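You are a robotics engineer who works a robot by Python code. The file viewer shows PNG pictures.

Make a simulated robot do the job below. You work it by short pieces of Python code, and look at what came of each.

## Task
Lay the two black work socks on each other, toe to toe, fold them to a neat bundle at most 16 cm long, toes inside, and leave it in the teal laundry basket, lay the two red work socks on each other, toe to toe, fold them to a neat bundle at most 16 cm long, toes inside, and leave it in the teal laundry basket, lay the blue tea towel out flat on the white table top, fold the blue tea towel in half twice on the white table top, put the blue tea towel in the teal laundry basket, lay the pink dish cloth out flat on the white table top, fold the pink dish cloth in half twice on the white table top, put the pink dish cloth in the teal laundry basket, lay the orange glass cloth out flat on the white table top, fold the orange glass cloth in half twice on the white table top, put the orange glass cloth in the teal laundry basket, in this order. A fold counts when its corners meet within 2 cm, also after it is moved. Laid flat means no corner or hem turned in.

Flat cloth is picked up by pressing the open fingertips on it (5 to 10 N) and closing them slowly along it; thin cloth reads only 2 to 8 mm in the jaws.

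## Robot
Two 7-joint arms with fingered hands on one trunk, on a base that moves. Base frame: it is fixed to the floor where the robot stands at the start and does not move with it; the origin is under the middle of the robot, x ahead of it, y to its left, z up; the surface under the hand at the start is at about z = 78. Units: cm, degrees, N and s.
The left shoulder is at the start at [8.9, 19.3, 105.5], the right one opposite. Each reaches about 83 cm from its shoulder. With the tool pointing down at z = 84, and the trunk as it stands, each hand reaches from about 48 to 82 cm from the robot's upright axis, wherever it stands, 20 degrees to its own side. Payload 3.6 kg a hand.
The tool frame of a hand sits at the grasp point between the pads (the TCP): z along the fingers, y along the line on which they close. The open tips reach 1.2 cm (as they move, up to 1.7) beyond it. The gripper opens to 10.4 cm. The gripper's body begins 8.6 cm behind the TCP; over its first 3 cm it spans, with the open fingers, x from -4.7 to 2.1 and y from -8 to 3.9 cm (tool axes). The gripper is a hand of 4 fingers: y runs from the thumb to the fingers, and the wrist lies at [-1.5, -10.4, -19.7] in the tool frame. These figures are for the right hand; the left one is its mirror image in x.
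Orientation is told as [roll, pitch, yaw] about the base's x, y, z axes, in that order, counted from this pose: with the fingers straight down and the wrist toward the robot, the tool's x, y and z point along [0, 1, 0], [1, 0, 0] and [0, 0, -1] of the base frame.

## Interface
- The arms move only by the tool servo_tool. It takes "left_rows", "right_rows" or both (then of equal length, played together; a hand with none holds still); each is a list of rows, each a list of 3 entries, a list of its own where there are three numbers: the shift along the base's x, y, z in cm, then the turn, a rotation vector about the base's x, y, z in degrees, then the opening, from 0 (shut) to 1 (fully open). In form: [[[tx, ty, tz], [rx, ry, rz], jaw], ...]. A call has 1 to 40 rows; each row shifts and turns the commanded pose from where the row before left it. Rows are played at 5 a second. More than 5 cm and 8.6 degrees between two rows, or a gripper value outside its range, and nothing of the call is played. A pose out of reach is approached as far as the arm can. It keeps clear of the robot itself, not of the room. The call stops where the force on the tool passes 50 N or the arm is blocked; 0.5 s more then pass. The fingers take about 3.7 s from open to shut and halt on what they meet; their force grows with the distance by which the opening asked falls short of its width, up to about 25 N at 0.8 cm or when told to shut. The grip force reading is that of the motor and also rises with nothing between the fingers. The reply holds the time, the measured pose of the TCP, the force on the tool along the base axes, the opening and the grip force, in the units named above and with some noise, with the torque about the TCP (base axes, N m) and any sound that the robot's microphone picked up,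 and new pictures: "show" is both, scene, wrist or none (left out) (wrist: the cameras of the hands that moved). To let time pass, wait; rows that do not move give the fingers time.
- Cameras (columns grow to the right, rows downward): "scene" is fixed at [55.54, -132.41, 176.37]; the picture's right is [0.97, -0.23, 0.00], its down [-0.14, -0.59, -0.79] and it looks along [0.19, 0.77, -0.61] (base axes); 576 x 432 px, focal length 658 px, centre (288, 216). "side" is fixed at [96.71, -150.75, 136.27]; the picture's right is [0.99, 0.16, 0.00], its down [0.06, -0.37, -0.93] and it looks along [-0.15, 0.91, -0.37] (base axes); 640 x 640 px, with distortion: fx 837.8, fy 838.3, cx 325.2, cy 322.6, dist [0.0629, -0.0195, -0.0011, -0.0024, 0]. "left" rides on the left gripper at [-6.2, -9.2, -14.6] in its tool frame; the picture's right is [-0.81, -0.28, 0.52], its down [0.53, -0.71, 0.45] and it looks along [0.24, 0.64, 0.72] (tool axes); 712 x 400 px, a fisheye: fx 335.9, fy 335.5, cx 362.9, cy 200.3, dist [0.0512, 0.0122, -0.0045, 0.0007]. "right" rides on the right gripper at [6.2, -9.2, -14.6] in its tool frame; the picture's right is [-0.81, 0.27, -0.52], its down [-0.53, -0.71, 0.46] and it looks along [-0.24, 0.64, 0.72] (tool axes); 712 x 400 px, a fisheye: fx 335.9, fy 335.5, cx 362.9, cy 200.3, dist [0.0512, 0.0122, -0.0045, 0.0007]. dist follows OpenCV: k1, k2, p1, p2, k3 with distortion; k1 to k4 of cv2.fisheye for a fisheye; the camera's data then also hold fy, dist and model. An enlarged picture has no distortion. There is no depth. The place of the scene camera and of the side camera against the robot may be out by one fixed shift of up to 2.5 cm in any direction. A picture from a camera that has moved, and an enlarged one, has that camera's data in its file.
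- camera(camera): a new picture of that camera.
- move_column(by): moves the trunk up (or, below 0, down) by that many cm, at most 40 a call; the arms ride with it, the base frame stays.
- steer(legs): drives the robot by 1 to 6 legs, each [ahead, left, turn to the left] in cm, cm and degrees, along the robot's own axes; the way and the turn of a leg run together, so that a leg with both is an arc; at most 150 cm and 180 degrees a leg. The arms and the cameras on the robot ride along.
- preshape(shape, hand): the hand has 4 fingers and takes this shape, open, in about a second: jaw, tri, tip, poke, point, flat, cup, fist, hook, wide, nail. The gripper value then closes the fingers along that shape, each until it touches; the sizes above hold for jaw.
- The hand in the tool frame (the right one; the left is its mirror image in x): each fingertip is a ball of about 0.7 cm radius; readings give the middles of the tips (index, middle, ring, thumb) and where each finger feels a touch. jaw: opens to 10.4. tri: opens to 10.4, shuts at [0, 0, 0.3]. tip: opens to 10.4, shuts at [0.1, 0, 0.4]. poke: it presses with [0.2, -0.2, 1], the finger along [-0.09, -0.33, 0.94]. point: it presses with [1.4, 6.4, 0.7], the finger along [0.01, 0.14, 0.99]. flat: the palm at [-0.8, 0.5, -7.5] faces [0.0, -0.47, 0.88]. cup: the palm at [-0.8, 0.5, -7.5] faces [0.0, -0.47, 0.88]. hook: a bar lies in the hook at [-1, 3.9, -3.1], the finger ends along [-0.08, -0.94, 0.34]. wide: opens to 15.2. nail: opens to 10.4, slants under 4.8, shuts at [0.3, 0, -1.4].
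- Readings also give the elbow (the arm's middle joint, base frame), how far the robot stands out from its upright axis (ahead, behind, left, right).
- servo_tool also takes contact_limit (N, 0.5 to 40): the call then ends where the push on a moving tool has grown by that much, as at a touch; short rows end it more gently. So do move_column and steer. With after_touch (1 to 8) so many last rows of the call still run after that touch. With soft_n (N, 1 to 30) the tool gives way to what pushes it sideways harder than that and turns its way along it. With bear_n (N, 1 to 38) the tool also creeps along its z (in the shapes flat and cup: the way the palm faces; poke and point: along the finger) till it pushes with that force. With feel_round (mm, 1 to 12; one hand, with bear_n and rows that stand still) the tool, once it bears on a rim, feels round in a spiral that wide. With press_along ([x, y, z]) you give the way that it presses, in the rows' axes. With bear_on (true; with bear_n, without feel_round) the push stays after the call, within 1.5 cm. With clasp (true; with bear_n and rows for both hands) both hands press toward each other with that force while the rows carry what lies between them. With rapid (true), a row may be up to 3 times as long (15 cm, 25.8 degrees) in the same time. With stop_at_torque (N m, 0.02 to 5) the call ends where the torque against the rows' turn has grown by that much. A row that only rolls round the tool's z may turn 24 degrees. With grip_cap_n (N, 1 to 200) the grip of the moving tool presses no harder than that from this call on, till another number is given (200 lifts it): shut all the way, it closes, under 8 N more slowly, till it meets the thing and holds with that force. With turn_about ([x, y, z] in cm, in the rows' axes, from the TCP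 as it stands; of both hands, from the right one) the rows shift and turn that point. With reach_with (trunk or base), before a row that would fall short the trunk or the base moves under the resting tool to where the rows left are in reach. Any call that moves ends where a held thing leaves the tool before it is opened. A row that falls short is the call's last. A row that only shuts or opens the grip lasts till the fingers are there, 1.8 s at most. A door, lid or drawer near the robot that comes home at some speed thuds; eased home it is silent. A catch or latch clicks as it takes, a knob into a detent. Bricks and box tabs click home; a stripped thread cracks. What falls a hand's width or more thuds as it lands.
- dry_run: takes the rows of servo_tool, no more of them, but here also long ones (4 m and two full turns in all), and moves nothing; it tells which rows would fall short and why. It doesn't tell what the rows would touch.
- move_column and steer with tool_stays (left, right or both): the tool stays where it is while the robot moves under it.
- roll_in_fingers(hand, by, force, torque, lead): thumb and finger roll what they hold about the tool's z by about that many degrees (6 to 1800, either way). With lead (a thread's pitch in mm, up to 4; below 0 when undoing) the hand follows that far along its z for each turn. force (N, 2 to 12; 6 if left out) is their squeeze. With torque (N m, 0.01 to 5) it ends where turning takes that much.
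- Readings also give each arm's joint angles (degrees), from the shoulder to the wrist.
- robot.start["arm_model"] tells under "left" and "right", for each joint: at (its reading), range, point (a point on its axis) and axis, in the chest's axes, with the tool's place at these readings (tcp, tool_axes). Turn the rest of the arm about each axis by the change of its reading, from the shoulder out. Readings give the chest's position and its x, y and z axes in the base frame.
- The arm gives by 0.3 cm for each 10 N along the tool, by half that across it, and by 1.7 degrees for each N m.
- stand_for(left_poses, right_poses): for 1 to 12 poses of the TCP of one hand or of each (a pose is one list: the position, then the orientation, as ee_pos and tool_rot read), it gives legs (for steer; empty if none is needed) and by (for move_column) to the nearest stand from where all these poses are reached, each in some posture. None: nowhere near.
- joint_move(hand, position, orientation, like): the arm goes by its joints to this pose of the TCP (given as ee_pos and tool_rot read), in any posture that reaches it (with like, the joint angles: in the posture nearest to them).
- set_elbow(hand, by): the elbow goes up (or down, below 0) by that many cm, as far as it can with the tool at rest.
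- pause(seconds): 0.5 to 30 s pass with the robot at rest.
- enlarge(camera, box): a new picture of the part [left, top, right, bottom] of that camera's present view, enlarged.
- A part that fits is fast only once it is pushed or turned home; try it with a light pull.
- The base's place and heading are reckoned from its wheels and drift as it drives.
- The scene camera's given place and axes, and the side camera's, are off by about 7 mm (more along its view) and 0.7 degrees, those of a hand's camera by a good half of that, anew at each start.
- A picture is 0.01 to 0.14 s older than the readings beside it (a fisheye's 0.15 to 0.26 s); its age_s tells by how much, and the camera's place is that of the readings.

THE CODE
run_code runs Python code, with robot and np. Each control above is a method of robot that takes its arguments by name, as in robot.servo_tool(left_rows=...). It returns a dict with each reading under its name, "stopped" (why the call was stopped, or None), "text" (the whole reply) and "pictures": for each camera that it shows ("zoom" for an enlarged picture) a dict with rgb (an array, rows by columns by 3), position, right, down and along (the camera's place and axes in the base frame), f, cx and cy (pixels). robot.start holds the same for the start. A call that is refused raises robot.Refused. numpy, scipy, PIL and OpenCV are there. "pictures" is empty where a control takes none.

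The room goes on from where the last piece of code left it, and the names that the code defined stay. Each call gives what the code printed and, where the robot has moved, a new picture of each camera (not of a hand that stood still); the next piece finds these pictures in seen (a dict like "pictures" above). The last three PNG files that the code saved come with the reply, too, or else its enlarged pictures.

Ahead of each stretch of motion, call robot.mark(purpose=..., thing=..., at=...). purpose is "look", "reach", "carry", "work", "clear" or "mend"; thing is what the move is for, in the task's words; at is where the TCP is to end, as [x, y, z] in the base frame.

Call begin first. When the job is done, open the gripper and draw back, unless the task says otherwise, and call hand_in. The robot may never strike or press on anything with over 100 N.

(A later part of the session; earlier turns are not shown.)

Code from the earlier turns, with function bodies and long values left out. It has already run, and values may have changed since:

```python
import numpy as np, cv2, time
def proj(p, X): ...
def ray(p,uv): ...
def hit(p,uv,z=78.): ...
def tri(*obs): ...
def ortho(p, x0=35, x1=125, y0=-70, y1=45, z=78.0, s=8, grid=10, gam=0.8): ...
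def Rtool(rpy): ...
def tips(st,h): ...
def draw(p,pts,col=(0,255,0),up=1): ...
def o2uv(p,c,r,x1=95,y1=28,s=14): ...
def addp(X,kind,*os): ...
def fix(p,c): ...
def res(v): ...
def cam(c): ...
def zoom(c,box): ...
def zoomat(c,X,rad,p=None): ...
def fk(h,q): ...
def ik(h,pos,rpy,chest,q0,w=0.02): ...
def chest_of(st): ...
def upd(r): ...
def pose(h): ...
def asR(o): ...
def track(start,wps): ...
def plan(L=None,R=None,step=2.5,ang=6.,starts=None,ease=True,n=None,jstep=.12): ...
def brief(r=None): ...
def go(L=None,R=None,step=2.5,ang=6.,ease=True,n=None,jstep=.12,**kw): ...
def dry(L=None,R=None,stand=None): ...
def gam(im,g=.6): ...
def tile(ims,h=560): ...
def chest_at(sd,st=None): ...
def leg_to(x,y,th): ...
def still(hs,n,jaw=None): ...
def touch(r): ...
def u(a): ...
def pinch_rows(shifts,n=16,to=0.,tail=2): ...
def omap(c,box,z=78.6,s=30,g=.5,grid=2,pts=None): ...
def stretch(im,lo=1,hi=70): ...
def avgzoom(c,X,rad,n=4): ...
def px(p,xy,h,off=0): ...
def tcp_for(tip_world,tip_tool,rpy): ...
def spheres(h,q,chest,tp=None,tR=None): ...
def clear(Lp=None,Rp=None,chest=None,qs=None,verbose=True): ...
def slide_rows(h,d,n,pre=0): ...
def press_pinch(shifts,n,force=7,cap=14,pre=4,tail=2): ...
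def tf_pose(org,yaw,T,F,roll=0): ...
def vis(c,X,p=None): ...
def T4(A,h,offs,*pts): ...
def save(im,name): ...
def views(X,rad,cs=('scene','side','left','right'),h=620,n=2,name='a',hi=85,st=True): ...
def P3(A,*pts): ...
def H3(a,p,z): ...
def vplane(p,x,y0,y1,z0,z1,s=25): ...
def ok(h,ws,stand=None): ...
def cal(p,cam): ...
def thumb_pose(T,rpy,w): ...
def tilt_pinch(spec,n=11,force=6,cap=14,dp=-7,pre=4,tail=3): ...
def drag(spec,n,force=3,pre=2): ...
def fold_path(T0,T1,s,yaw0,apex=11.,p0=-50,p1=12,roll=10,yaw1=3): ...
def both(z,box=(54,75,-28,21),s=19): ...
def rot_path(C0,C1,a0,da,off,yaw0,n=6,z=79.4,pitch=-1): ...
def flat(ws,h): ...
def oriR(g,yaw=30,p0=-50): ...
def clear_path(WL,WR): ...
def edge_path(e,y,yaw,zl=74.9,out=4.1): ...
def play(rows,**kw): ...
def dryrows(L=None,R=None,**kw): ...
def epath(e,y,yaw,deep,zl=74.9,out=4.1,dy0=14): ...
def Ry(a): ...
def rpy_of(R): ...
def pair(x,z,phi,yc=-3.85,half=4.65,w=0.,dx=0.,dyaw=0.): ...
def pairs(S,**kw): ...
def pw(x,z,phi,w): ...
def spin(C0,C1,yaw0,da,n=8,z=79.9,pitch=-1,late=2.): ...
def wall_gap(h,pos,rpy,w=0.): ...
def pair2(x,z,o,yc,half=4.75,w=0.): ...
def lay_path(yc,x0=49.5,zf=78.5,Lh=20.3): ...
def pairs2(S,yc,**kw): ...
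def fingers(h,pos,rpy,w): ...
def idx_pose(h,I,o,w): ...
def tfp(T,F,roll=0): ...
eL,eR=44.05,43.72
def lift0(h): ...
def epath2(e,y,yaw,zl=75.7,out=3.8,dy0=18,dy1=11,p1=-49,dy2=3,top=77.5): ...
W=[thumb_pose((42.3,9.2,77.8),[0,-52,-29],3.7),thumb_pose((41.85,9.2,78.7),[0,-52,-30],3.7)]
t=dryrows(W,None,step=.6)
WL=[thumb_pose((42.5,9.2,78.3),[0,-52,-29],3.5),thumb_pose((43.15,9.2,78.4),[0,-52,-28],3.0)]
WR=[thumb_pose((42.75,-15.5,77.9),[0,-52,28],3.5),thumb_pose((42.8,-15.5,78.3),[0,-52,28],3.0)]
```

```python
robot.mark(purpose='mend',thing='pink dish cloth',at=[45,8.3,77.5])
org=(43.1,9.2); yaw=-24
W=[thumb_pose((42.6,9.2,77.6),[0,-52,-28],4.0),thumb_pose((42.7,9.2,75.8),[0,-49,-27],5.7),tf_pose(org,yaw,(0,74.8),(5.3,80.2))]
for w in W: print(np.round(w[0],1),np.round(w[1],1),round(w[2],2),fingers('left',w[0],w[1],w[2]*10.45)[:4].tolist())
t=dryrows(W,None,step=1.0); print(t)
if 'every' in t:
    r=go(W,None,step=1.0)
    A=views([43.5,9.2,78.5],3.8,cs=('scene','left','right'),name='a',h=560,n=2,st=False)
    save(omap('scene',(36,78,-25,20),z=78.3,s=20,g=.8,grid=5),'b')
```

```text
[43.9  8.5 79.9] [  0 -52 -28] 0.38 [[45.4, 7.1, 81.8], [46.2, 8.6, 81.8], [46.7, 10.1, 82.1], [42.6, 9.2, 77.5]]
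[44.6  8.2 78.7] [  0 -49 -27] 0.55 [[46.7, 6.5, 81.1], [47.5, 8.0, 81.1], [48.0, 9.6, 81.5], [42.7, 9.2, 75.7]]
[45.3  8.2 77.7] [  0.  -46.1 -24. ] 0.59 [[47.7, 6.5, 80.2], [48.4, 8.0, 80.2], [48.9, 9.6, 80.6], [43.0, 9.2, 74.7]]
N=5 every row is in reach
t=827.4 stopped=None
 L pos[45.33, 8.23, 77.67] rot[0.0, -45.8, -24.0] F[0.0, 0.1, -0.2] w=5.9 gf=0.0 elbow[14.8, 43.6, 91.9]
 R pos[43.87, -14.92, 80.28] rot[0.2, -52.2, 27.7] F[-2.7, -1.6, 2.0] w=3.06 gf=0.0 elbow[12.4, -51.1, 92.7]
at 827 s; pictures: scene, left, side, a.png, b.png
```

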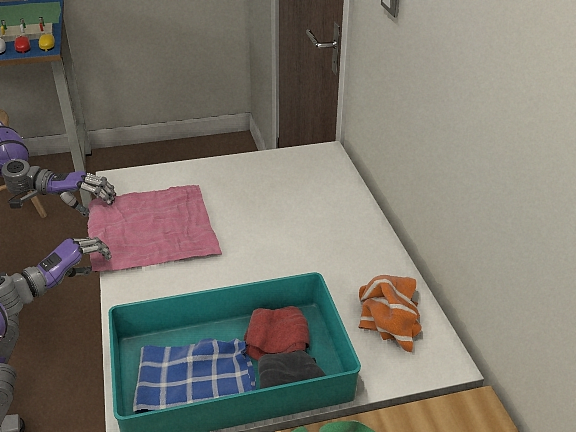

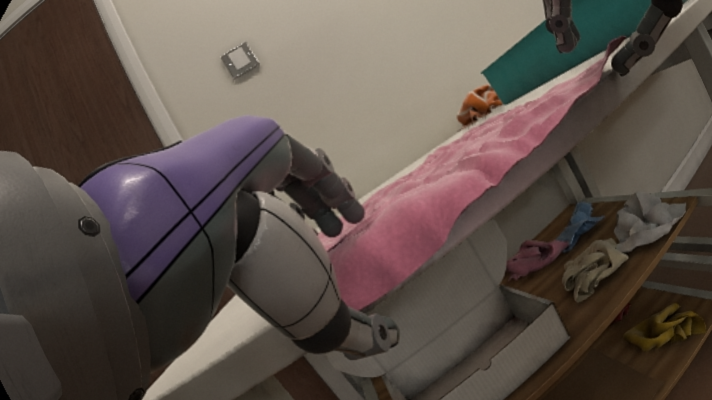

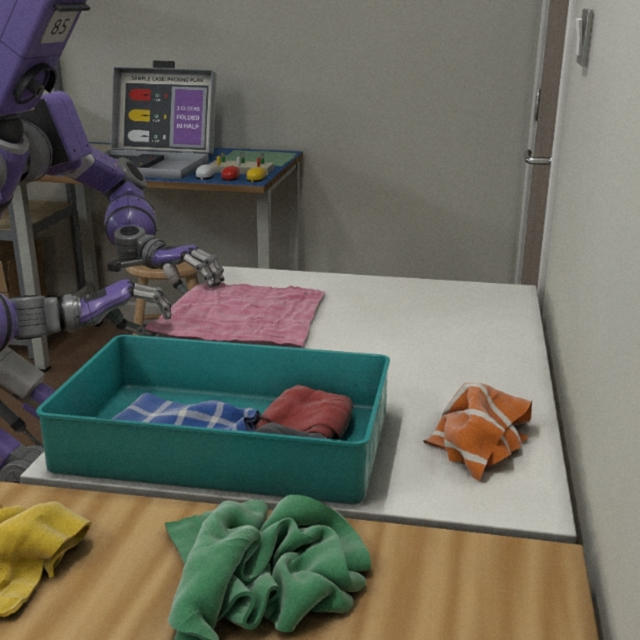

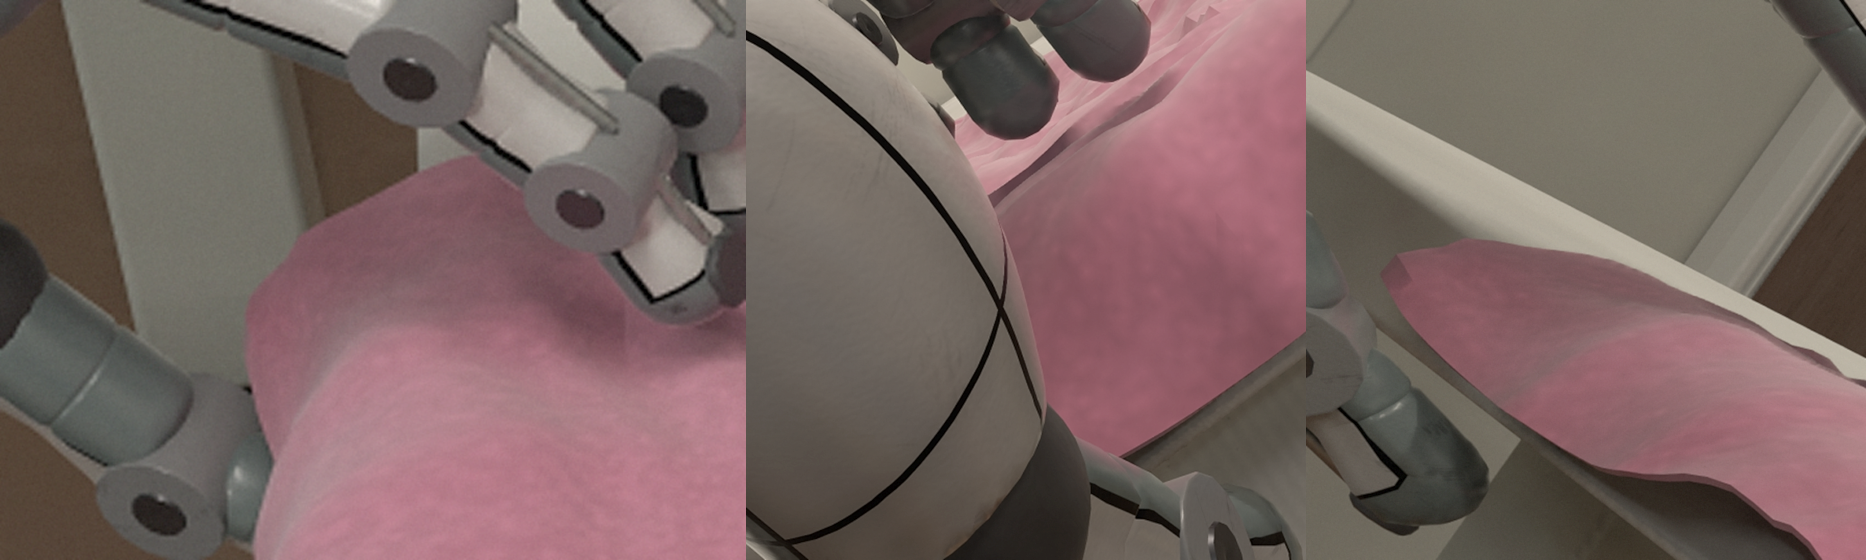

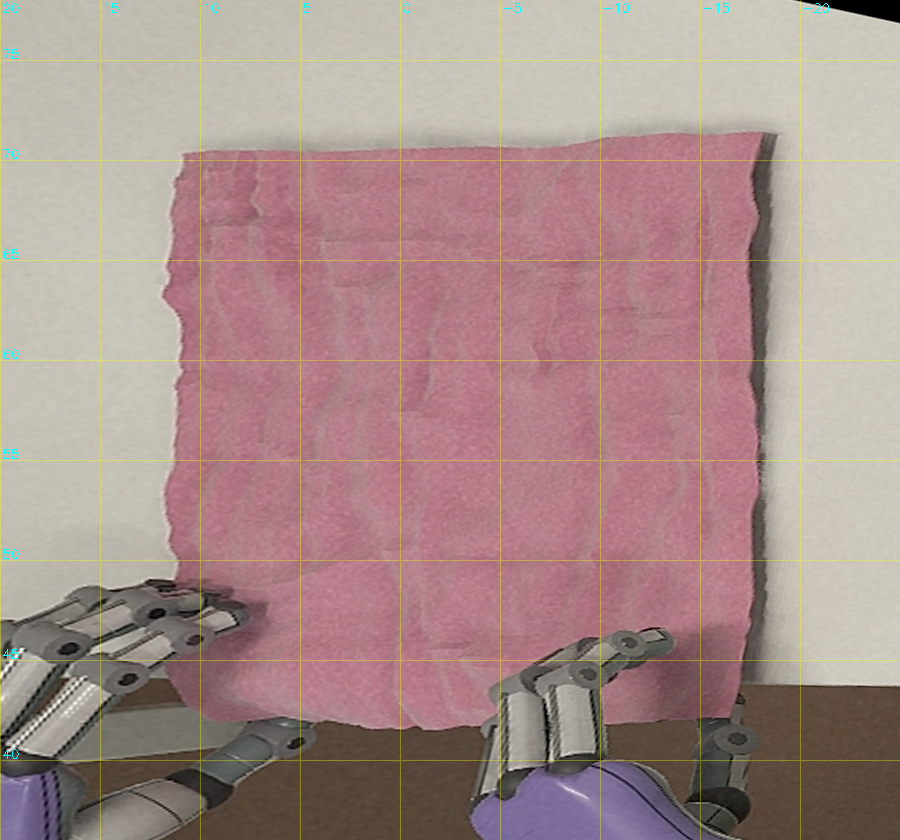

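```python
robot.mark(purpose='reach',thing='pink dish cloth',at=[44.3,8.6,79.7])
S=[(-.6,73.95,-52,6.0),(.25,73.95,-52,6.0),(.15,74.9,-52,5.7),(-.55,75.2,-52,5.4),(-.97,75.9,-52,5.0),(-1.0,77.4,-52,3.8)]
W=[thumb_pose((eL+a,9.2,z),[0,p,-28],w) for a,z,p,w in S]
t=dryrows(W,None,step=.9); print(t)
if 'every' in t:
    r=go(W,None,step=.9,contact_limit=6); touch(r)
    A=views([42.9,9.2,78.3],3.4,cs=('scene','left','right'),name='a',h=560,n=2,st=False)
```

```text
N=8 every row is in reach
t=830.1 stopped=None
 L pos[44.33, 8.52, 79.74] rot[-0.4, -51.9, -27.8] F[0.3, -0.1, -0.4] w=3.91 gf=0.1 elbow[13.4, 44.6, 93.4]
 R pos[43.87, -14.92, 80.28] rot[0.2, -52.2, 27.7] F[-2.9, -1.7, 2.0] w=3.06 gf=0.0 elbow[12.4, -51.1, 92.7]
   left_fingertips: [[-0.59, 2.6, 0.4], [1.07, 2.77, 0.44], [2.82, 2.54, 0.11], [-0.02, -2.71, 0.25]]
   right_fingertips: [[0.65, 2.28, 0.38], [-1.06, 2.19, 0.41], [-2.81, 2.17, 0.09], [0.0, -2.17, 0.32]]
at 830 s; pictures: scene, left, side, a.png
```

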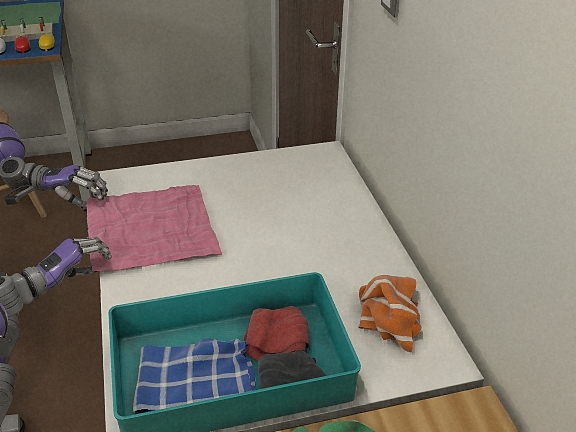

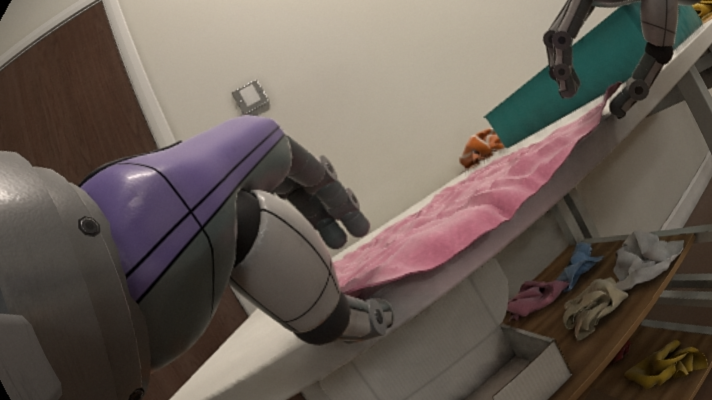

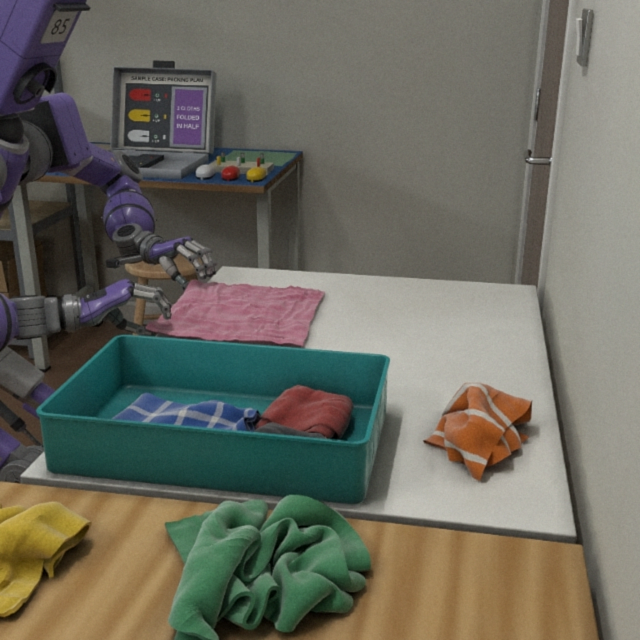

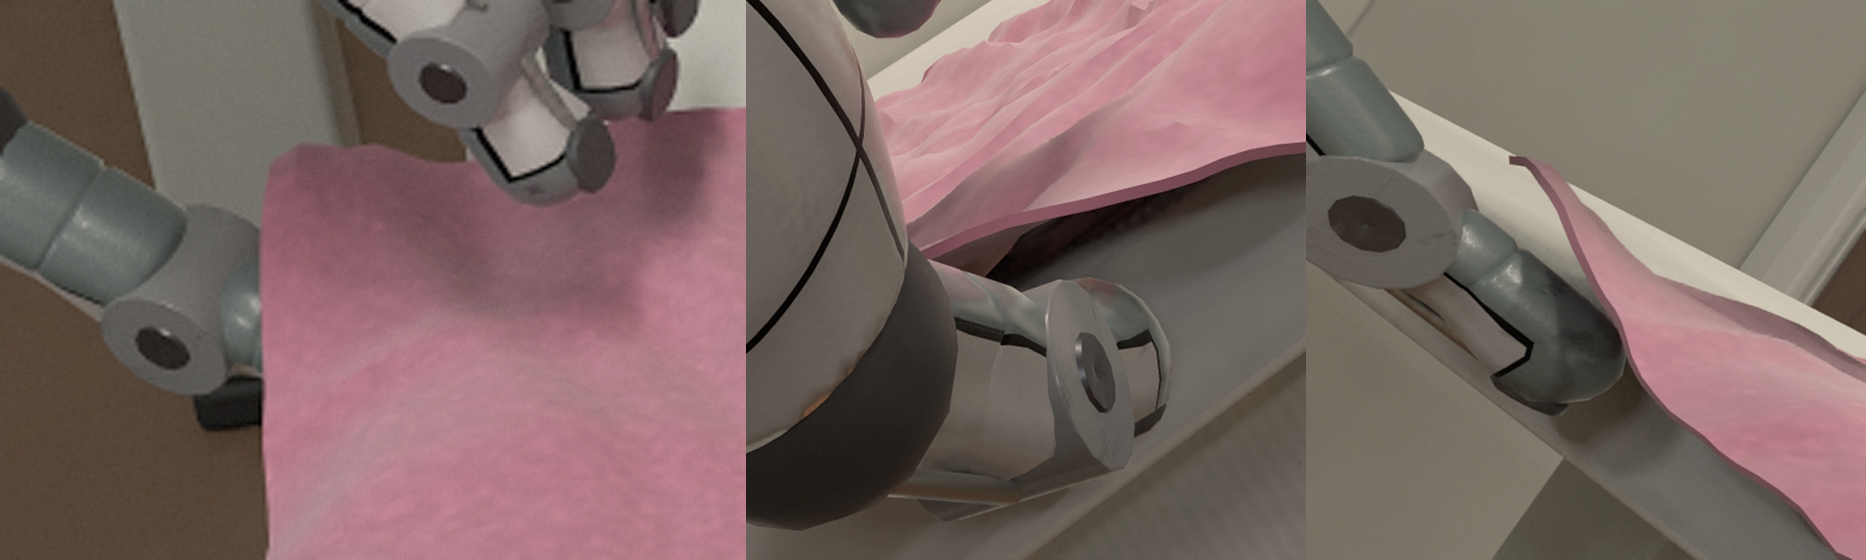

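```python
WL=[thumb_pose((43.05,9.2,78.3),[0,-51,-28],1.9),thumb_pose((43.1,9.2,78.7),[0,-50,-28],0)]
WR=[thumb_pose((42.78,-15.5,78.5),[0,-51,28],1.6),thumb_pose((42.78,-15.5,78.7),[0,-50,28],0)]
rows=plan(WL,WR,jstep=.05,ease=False)
for h in rows: rows[h]+= [[[0,0,0],[0,0,0],0.]]*3
r=play(rows,grip_cap_n=10); brief(); touch(r)
A=views([43.2,9.2,79.3],3.8,cs=('scene','left','right'),name='a',h=560,n=2,st=False)
B=views([42.9,-15.5,79.3],3.8,cs=('scene','left','right'),name='b',h=560,n=2,st=False)
```

```text
t=832.8 stopped=None
 L pos[43.28, 9.03, 79.42] rot[0.3, -50.3, -28.4] F[0.3, 0.0, 0.2] w=0.0 gf=10.1 elbow[13.01, 45.0, 94.3]
 R pos[42.98, -15.38, 79.43] rot[-0.3, -49.9, 28.6] F[-2.4, -1.1, 2.0] w=0.0 gf=9.7 elbow[12.1, -51.4, 93.6]
   left_fingertips: [[-0.64, 0.37, 0.49], [1.11, 0.25, 0.47], [2.7, -0.04, 0.02], [0.04, -0.73, 0.42]]
   right_fingertips: [[0.61, 0.25, 0.47], [-1.02, 0.53, 0.6], [-2.82, 0.01, 0.01], [0.11, -0.8, 0.4]]
at 833 s; pictures: scene, right, left, side, a.png, b.png
```

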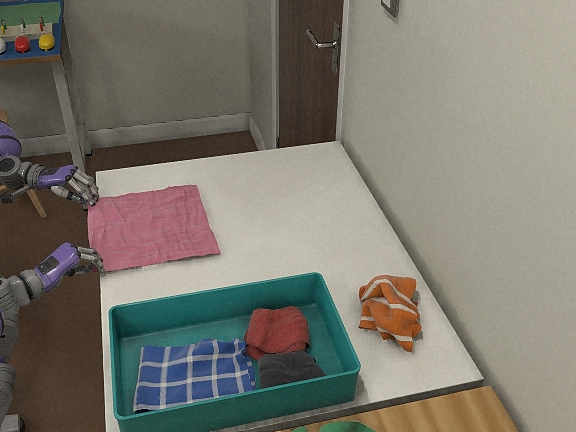

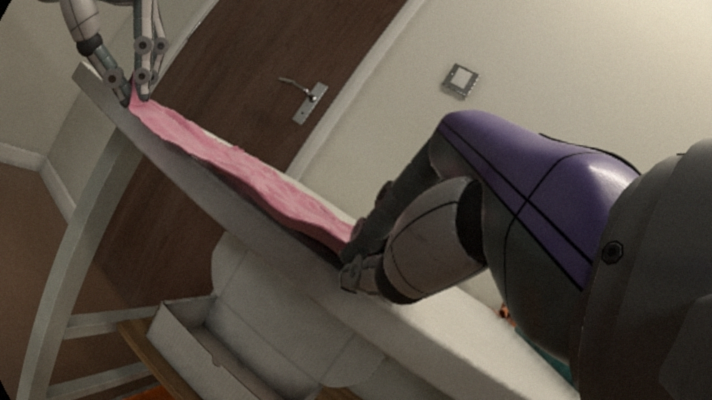

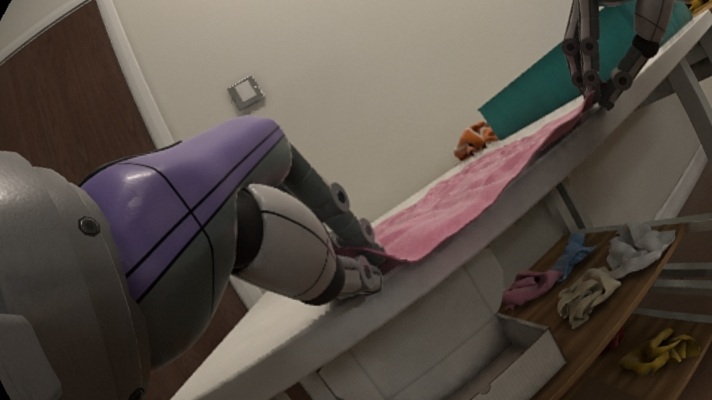

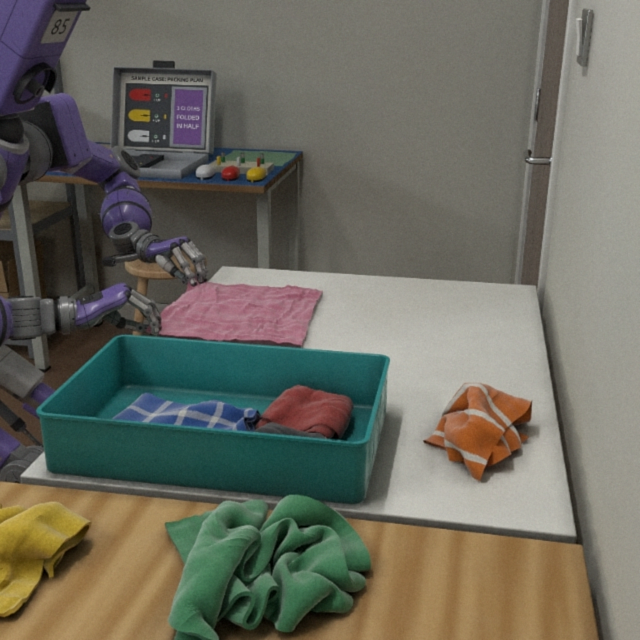

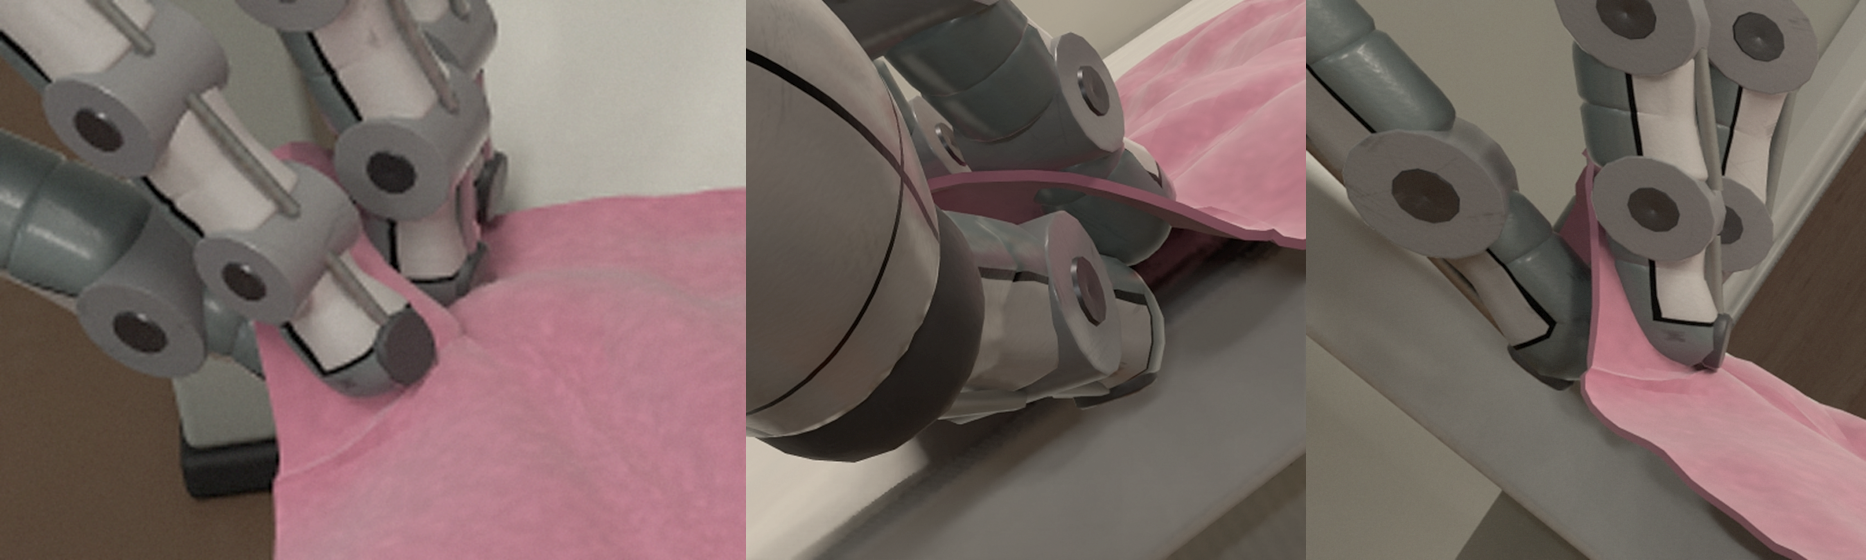

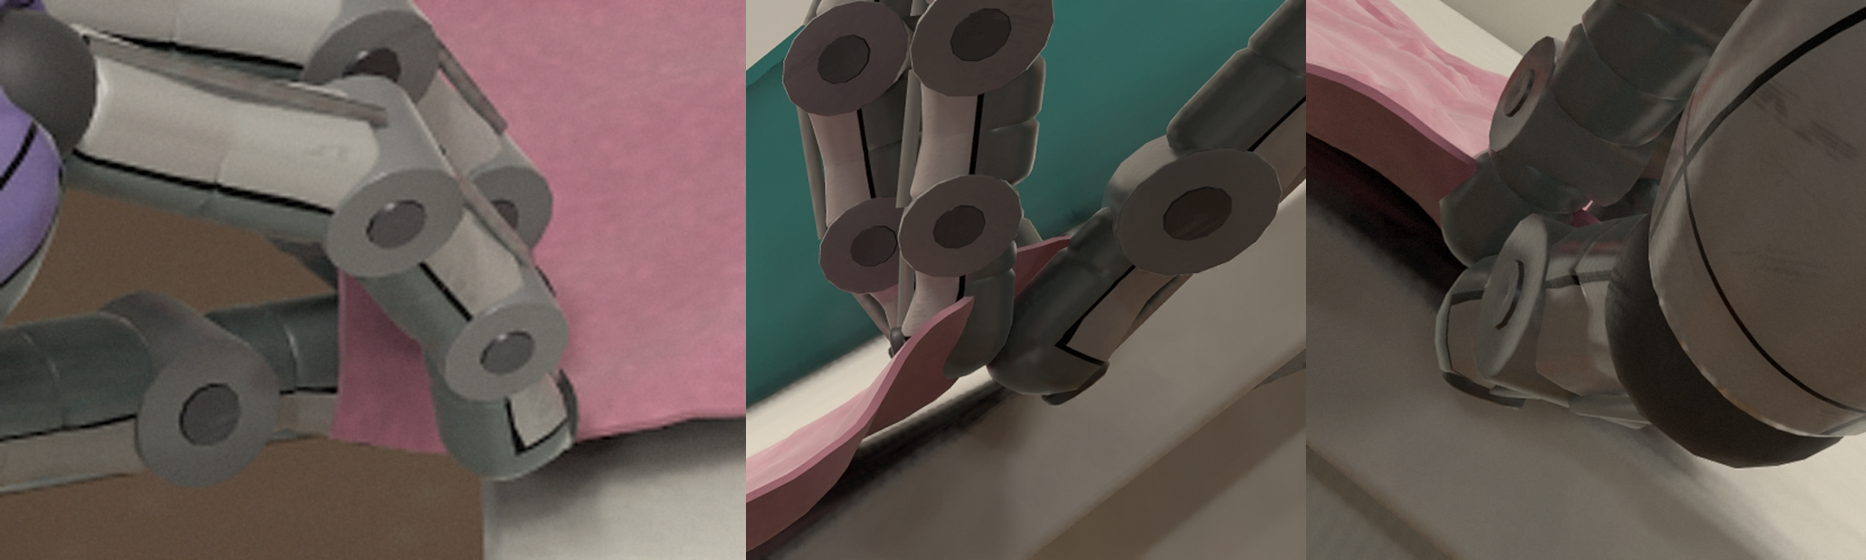

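```python
A=views([69.8,10.8,78.4],3,cs=('scene','side'),name='a',h=500,n=2,st=False)
B=views([70.8,-18,78.4],3,cs=('scene','side'),name='b',h=500,n=2,st=False)
save(omap('scene',(36,78,-25,20),z=78.4,s=20,g=.8,grid=5),'c')
```

```text
at 833 s; pictures: a.png, b.png, c.png
```

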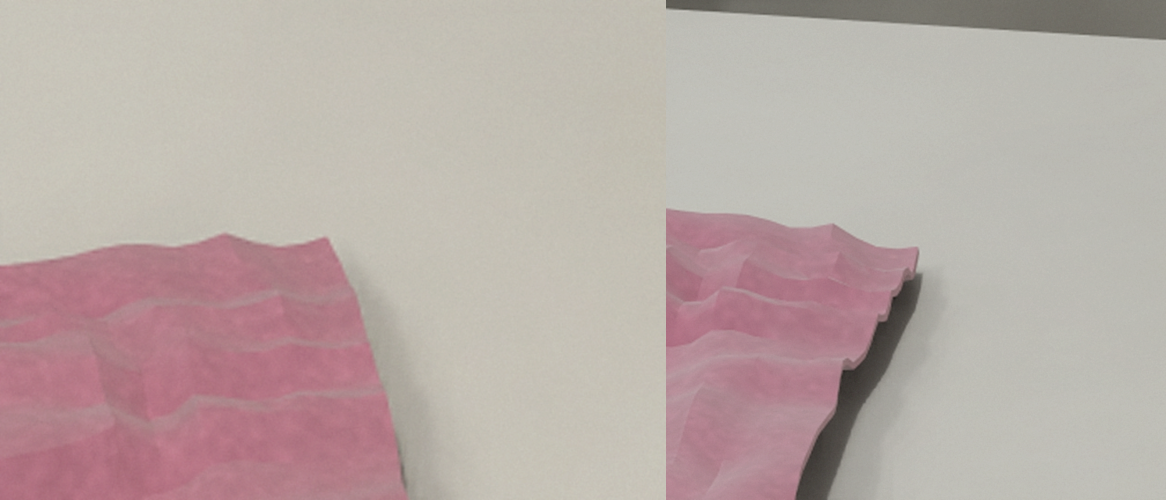

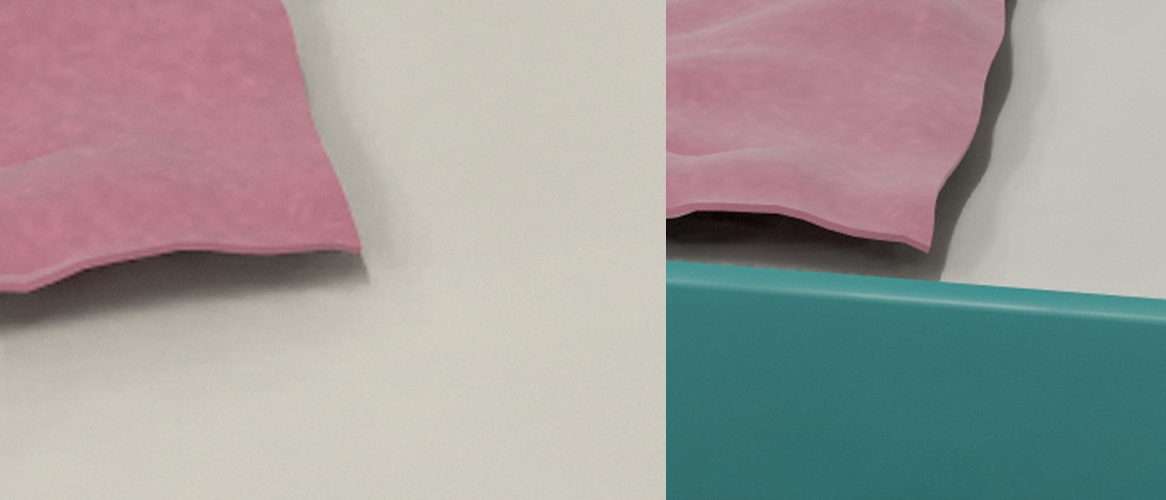

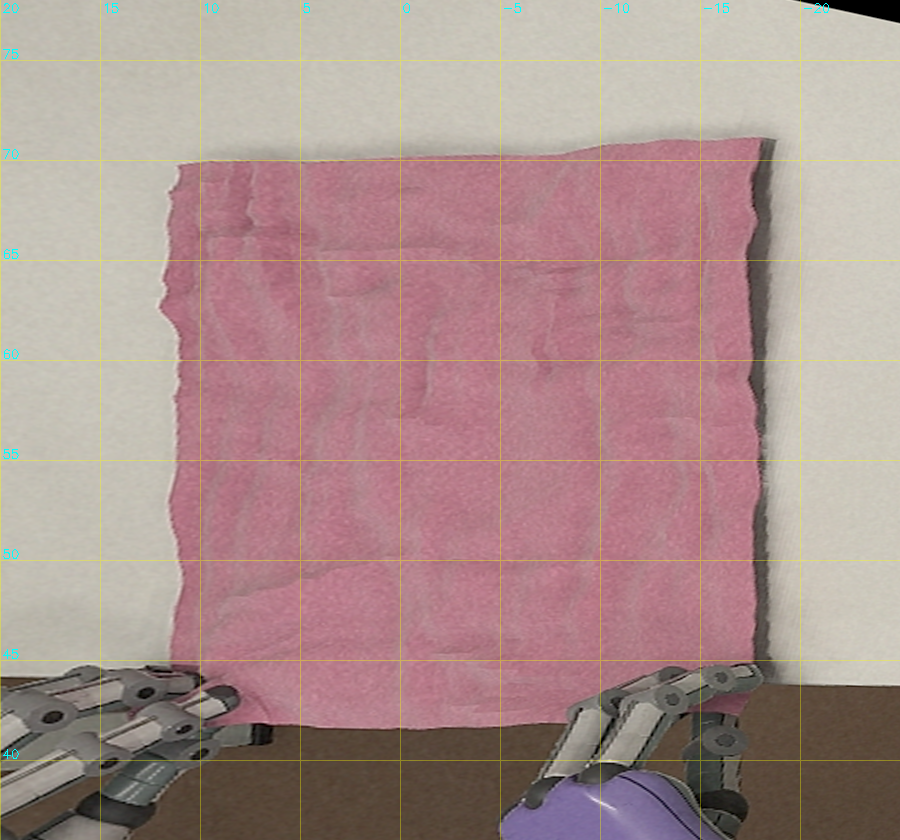

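```python
FL=fold_path((43.1,9.4,78.7),(66.0,9.1,80.5),-1,-28,apex=9.5,p1=24)
FR=fold_path((42.78,-15.7,78.7),(67.1,-16.1,80.5),1,28,apex=9.5,p1=24)
for w in FR: print(np.round(w[0],1),np.round(w[1],1))
t=dryrows(FL,FR,step=2.0); print(t); clear_path(FL,FR)
if 'every' in t:
    robot.mark(purpose='work',thing='pink dish cloth',at=[66.7,9.1,80.3])
    r=go(FL[:3],FR[:3],step=2.0); touch(r)
    A=views([57,-3,82],18,cs=('scene','side'),name='a',h=700,n=1,st=False)
```

```text
[ 45.5 -15.6  82.2] [  0.8 -44.1  27.4]
[ 50.3 -15.6  86.1] [  2.5 -31.5  24.9]
[ 56.1 -15.7  88.2] [  5.  -13.   19.2]
[ 61.8 -15.9  86.3] [ 7.5  5.5 11.8]
[ 66.  -16.   82.5] [ 9.3 18.8  5.6]
[ 67.9 -16.1  80.4] [10. 24.  3.]
N=18 every row is in reach
(19.6, 'fingers', 'fingers') (19.4, 'fingers', 'fingers') (17.4, 'cam', 'cam') (13.6, 'cam', 'cam') (12.6, 'cam', 'cam') (11.6, 'cam', 'cam') 
t=835.7 stopped=None
 L pos[55.65, 9.08, 88.27] rot[-4.9, -13.0, -19.0] F[-0.4, -0.3, -0.3] w=0.0 gf=9.9 elbow[27.5, 40.8, 99.8]
 R pos[56.0, -15.71, 88.24] rot[5.0, -12.7, 19.1] F[-0.3, -0.1, 0.7] w=0.0 gf=10.4 elbow[27.8, -47.1, 98.8]
   left_fingertips: [[-0.83, 0.51, 0.5], [1.11, 0.25, 0.47], [2.7, -0.04, 0.02], [-0.04, -0.66, 0.35]]
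   right_fingertips: [[0.64, 0.39, 0.39], [-1.07, 0.42, 0.54], [-2.82, 0.01, 0.01], [0.11, -0.8, 0.36]]
at 836 s; pictures: scene, right, left, side, a.png
```

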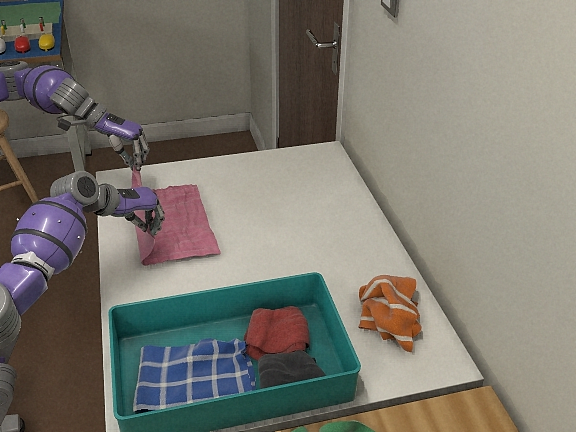

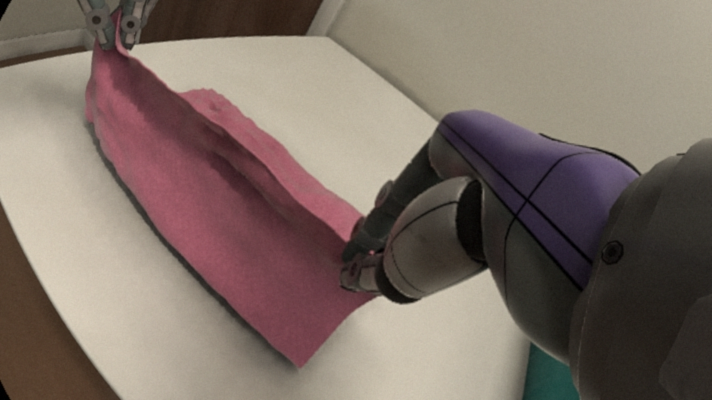

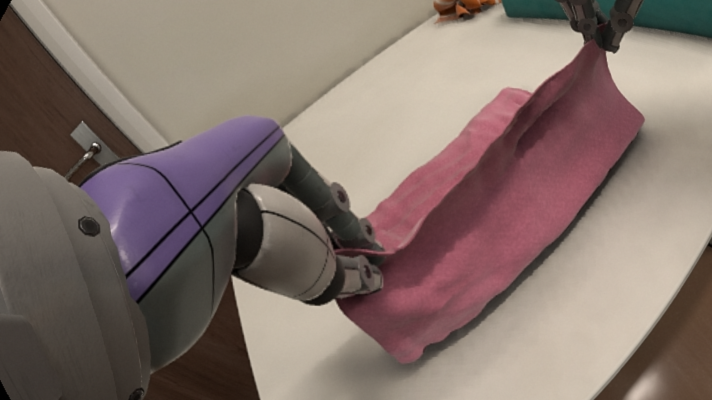

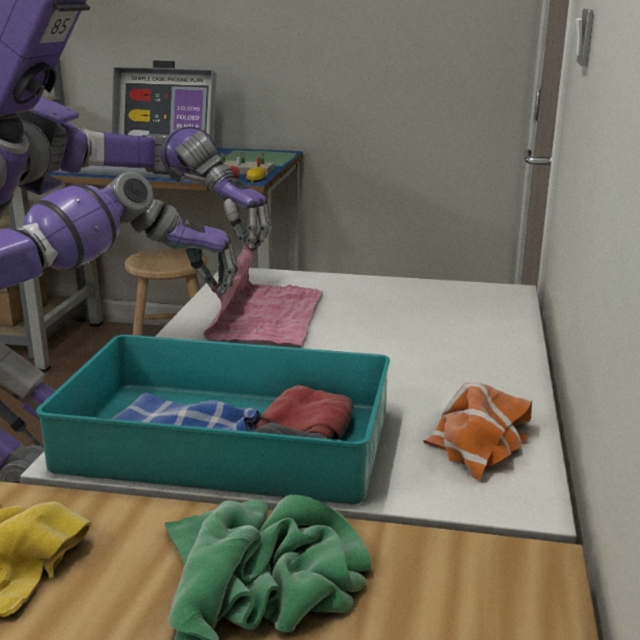

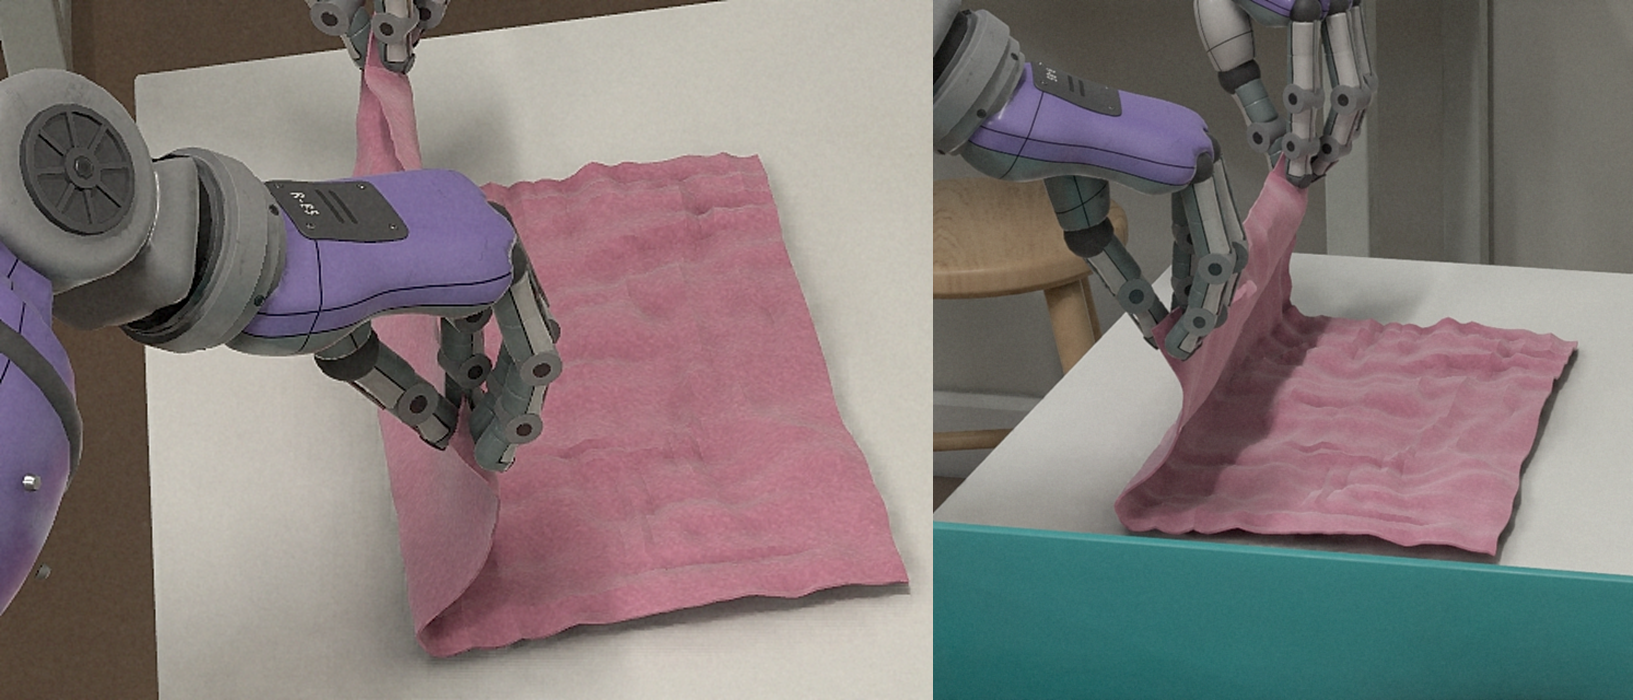

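```python
FL=fold_path((43.1,9.7,78.7),(66.0,9.4,80.6),-1,-28,apex=9.5,p1=24)
FR=fold_path((42.78,-16.0,78.7),(67.1,-16.4,80.6),1,28,apex=9.5,p1=24)
r=go(FL[3:],FR[3:],step=1.8); touch(r)
A=views([68,9.5,80],6,cs=('scene','side','left','right'),name='a',h=500,n=2,st=False)
B=views([69,-16.5,80],6,cs=('scene','side','left','right'),name='b',h=500,n=2,st=False)
C=views([62,-3,80],18,cs=('scene','side'),name='c',h=700,n=1,st=False)
```

```text
t=838.3 stopped=None
 L pos[66.82, 9.33, 80.51] rot[-10.1, 24.2, -3.0] F[0.0, -2.9, -0.1] w=0.0 gf=9.8 elbow[38.8, 25.5, 100.5]
 R pos[67.9, -16.38, 80.54] rot[9.9, 23.9, 3.1] F[0.2, 3.0, -1.0] w=0.0 gf=9.5 elbow[39.1, -30.8, 100.2]
   left_fingertips: [[-0.83, 0.51, 0.5], [1.11, 0.25, 0.47], [2.7, -0.04, 0.02], [-0.04, -0.66, 0.35]]
   right_fingertips: [[0.62, 0.57, 0.52], [-1.1, 0.18, 0.44], [-2.82, 0.01, 0.01], [-0.01, -0.78, 0.36]]
at 838 s; pictures: scene, right, left, side, a.png, b.png, c.png
```

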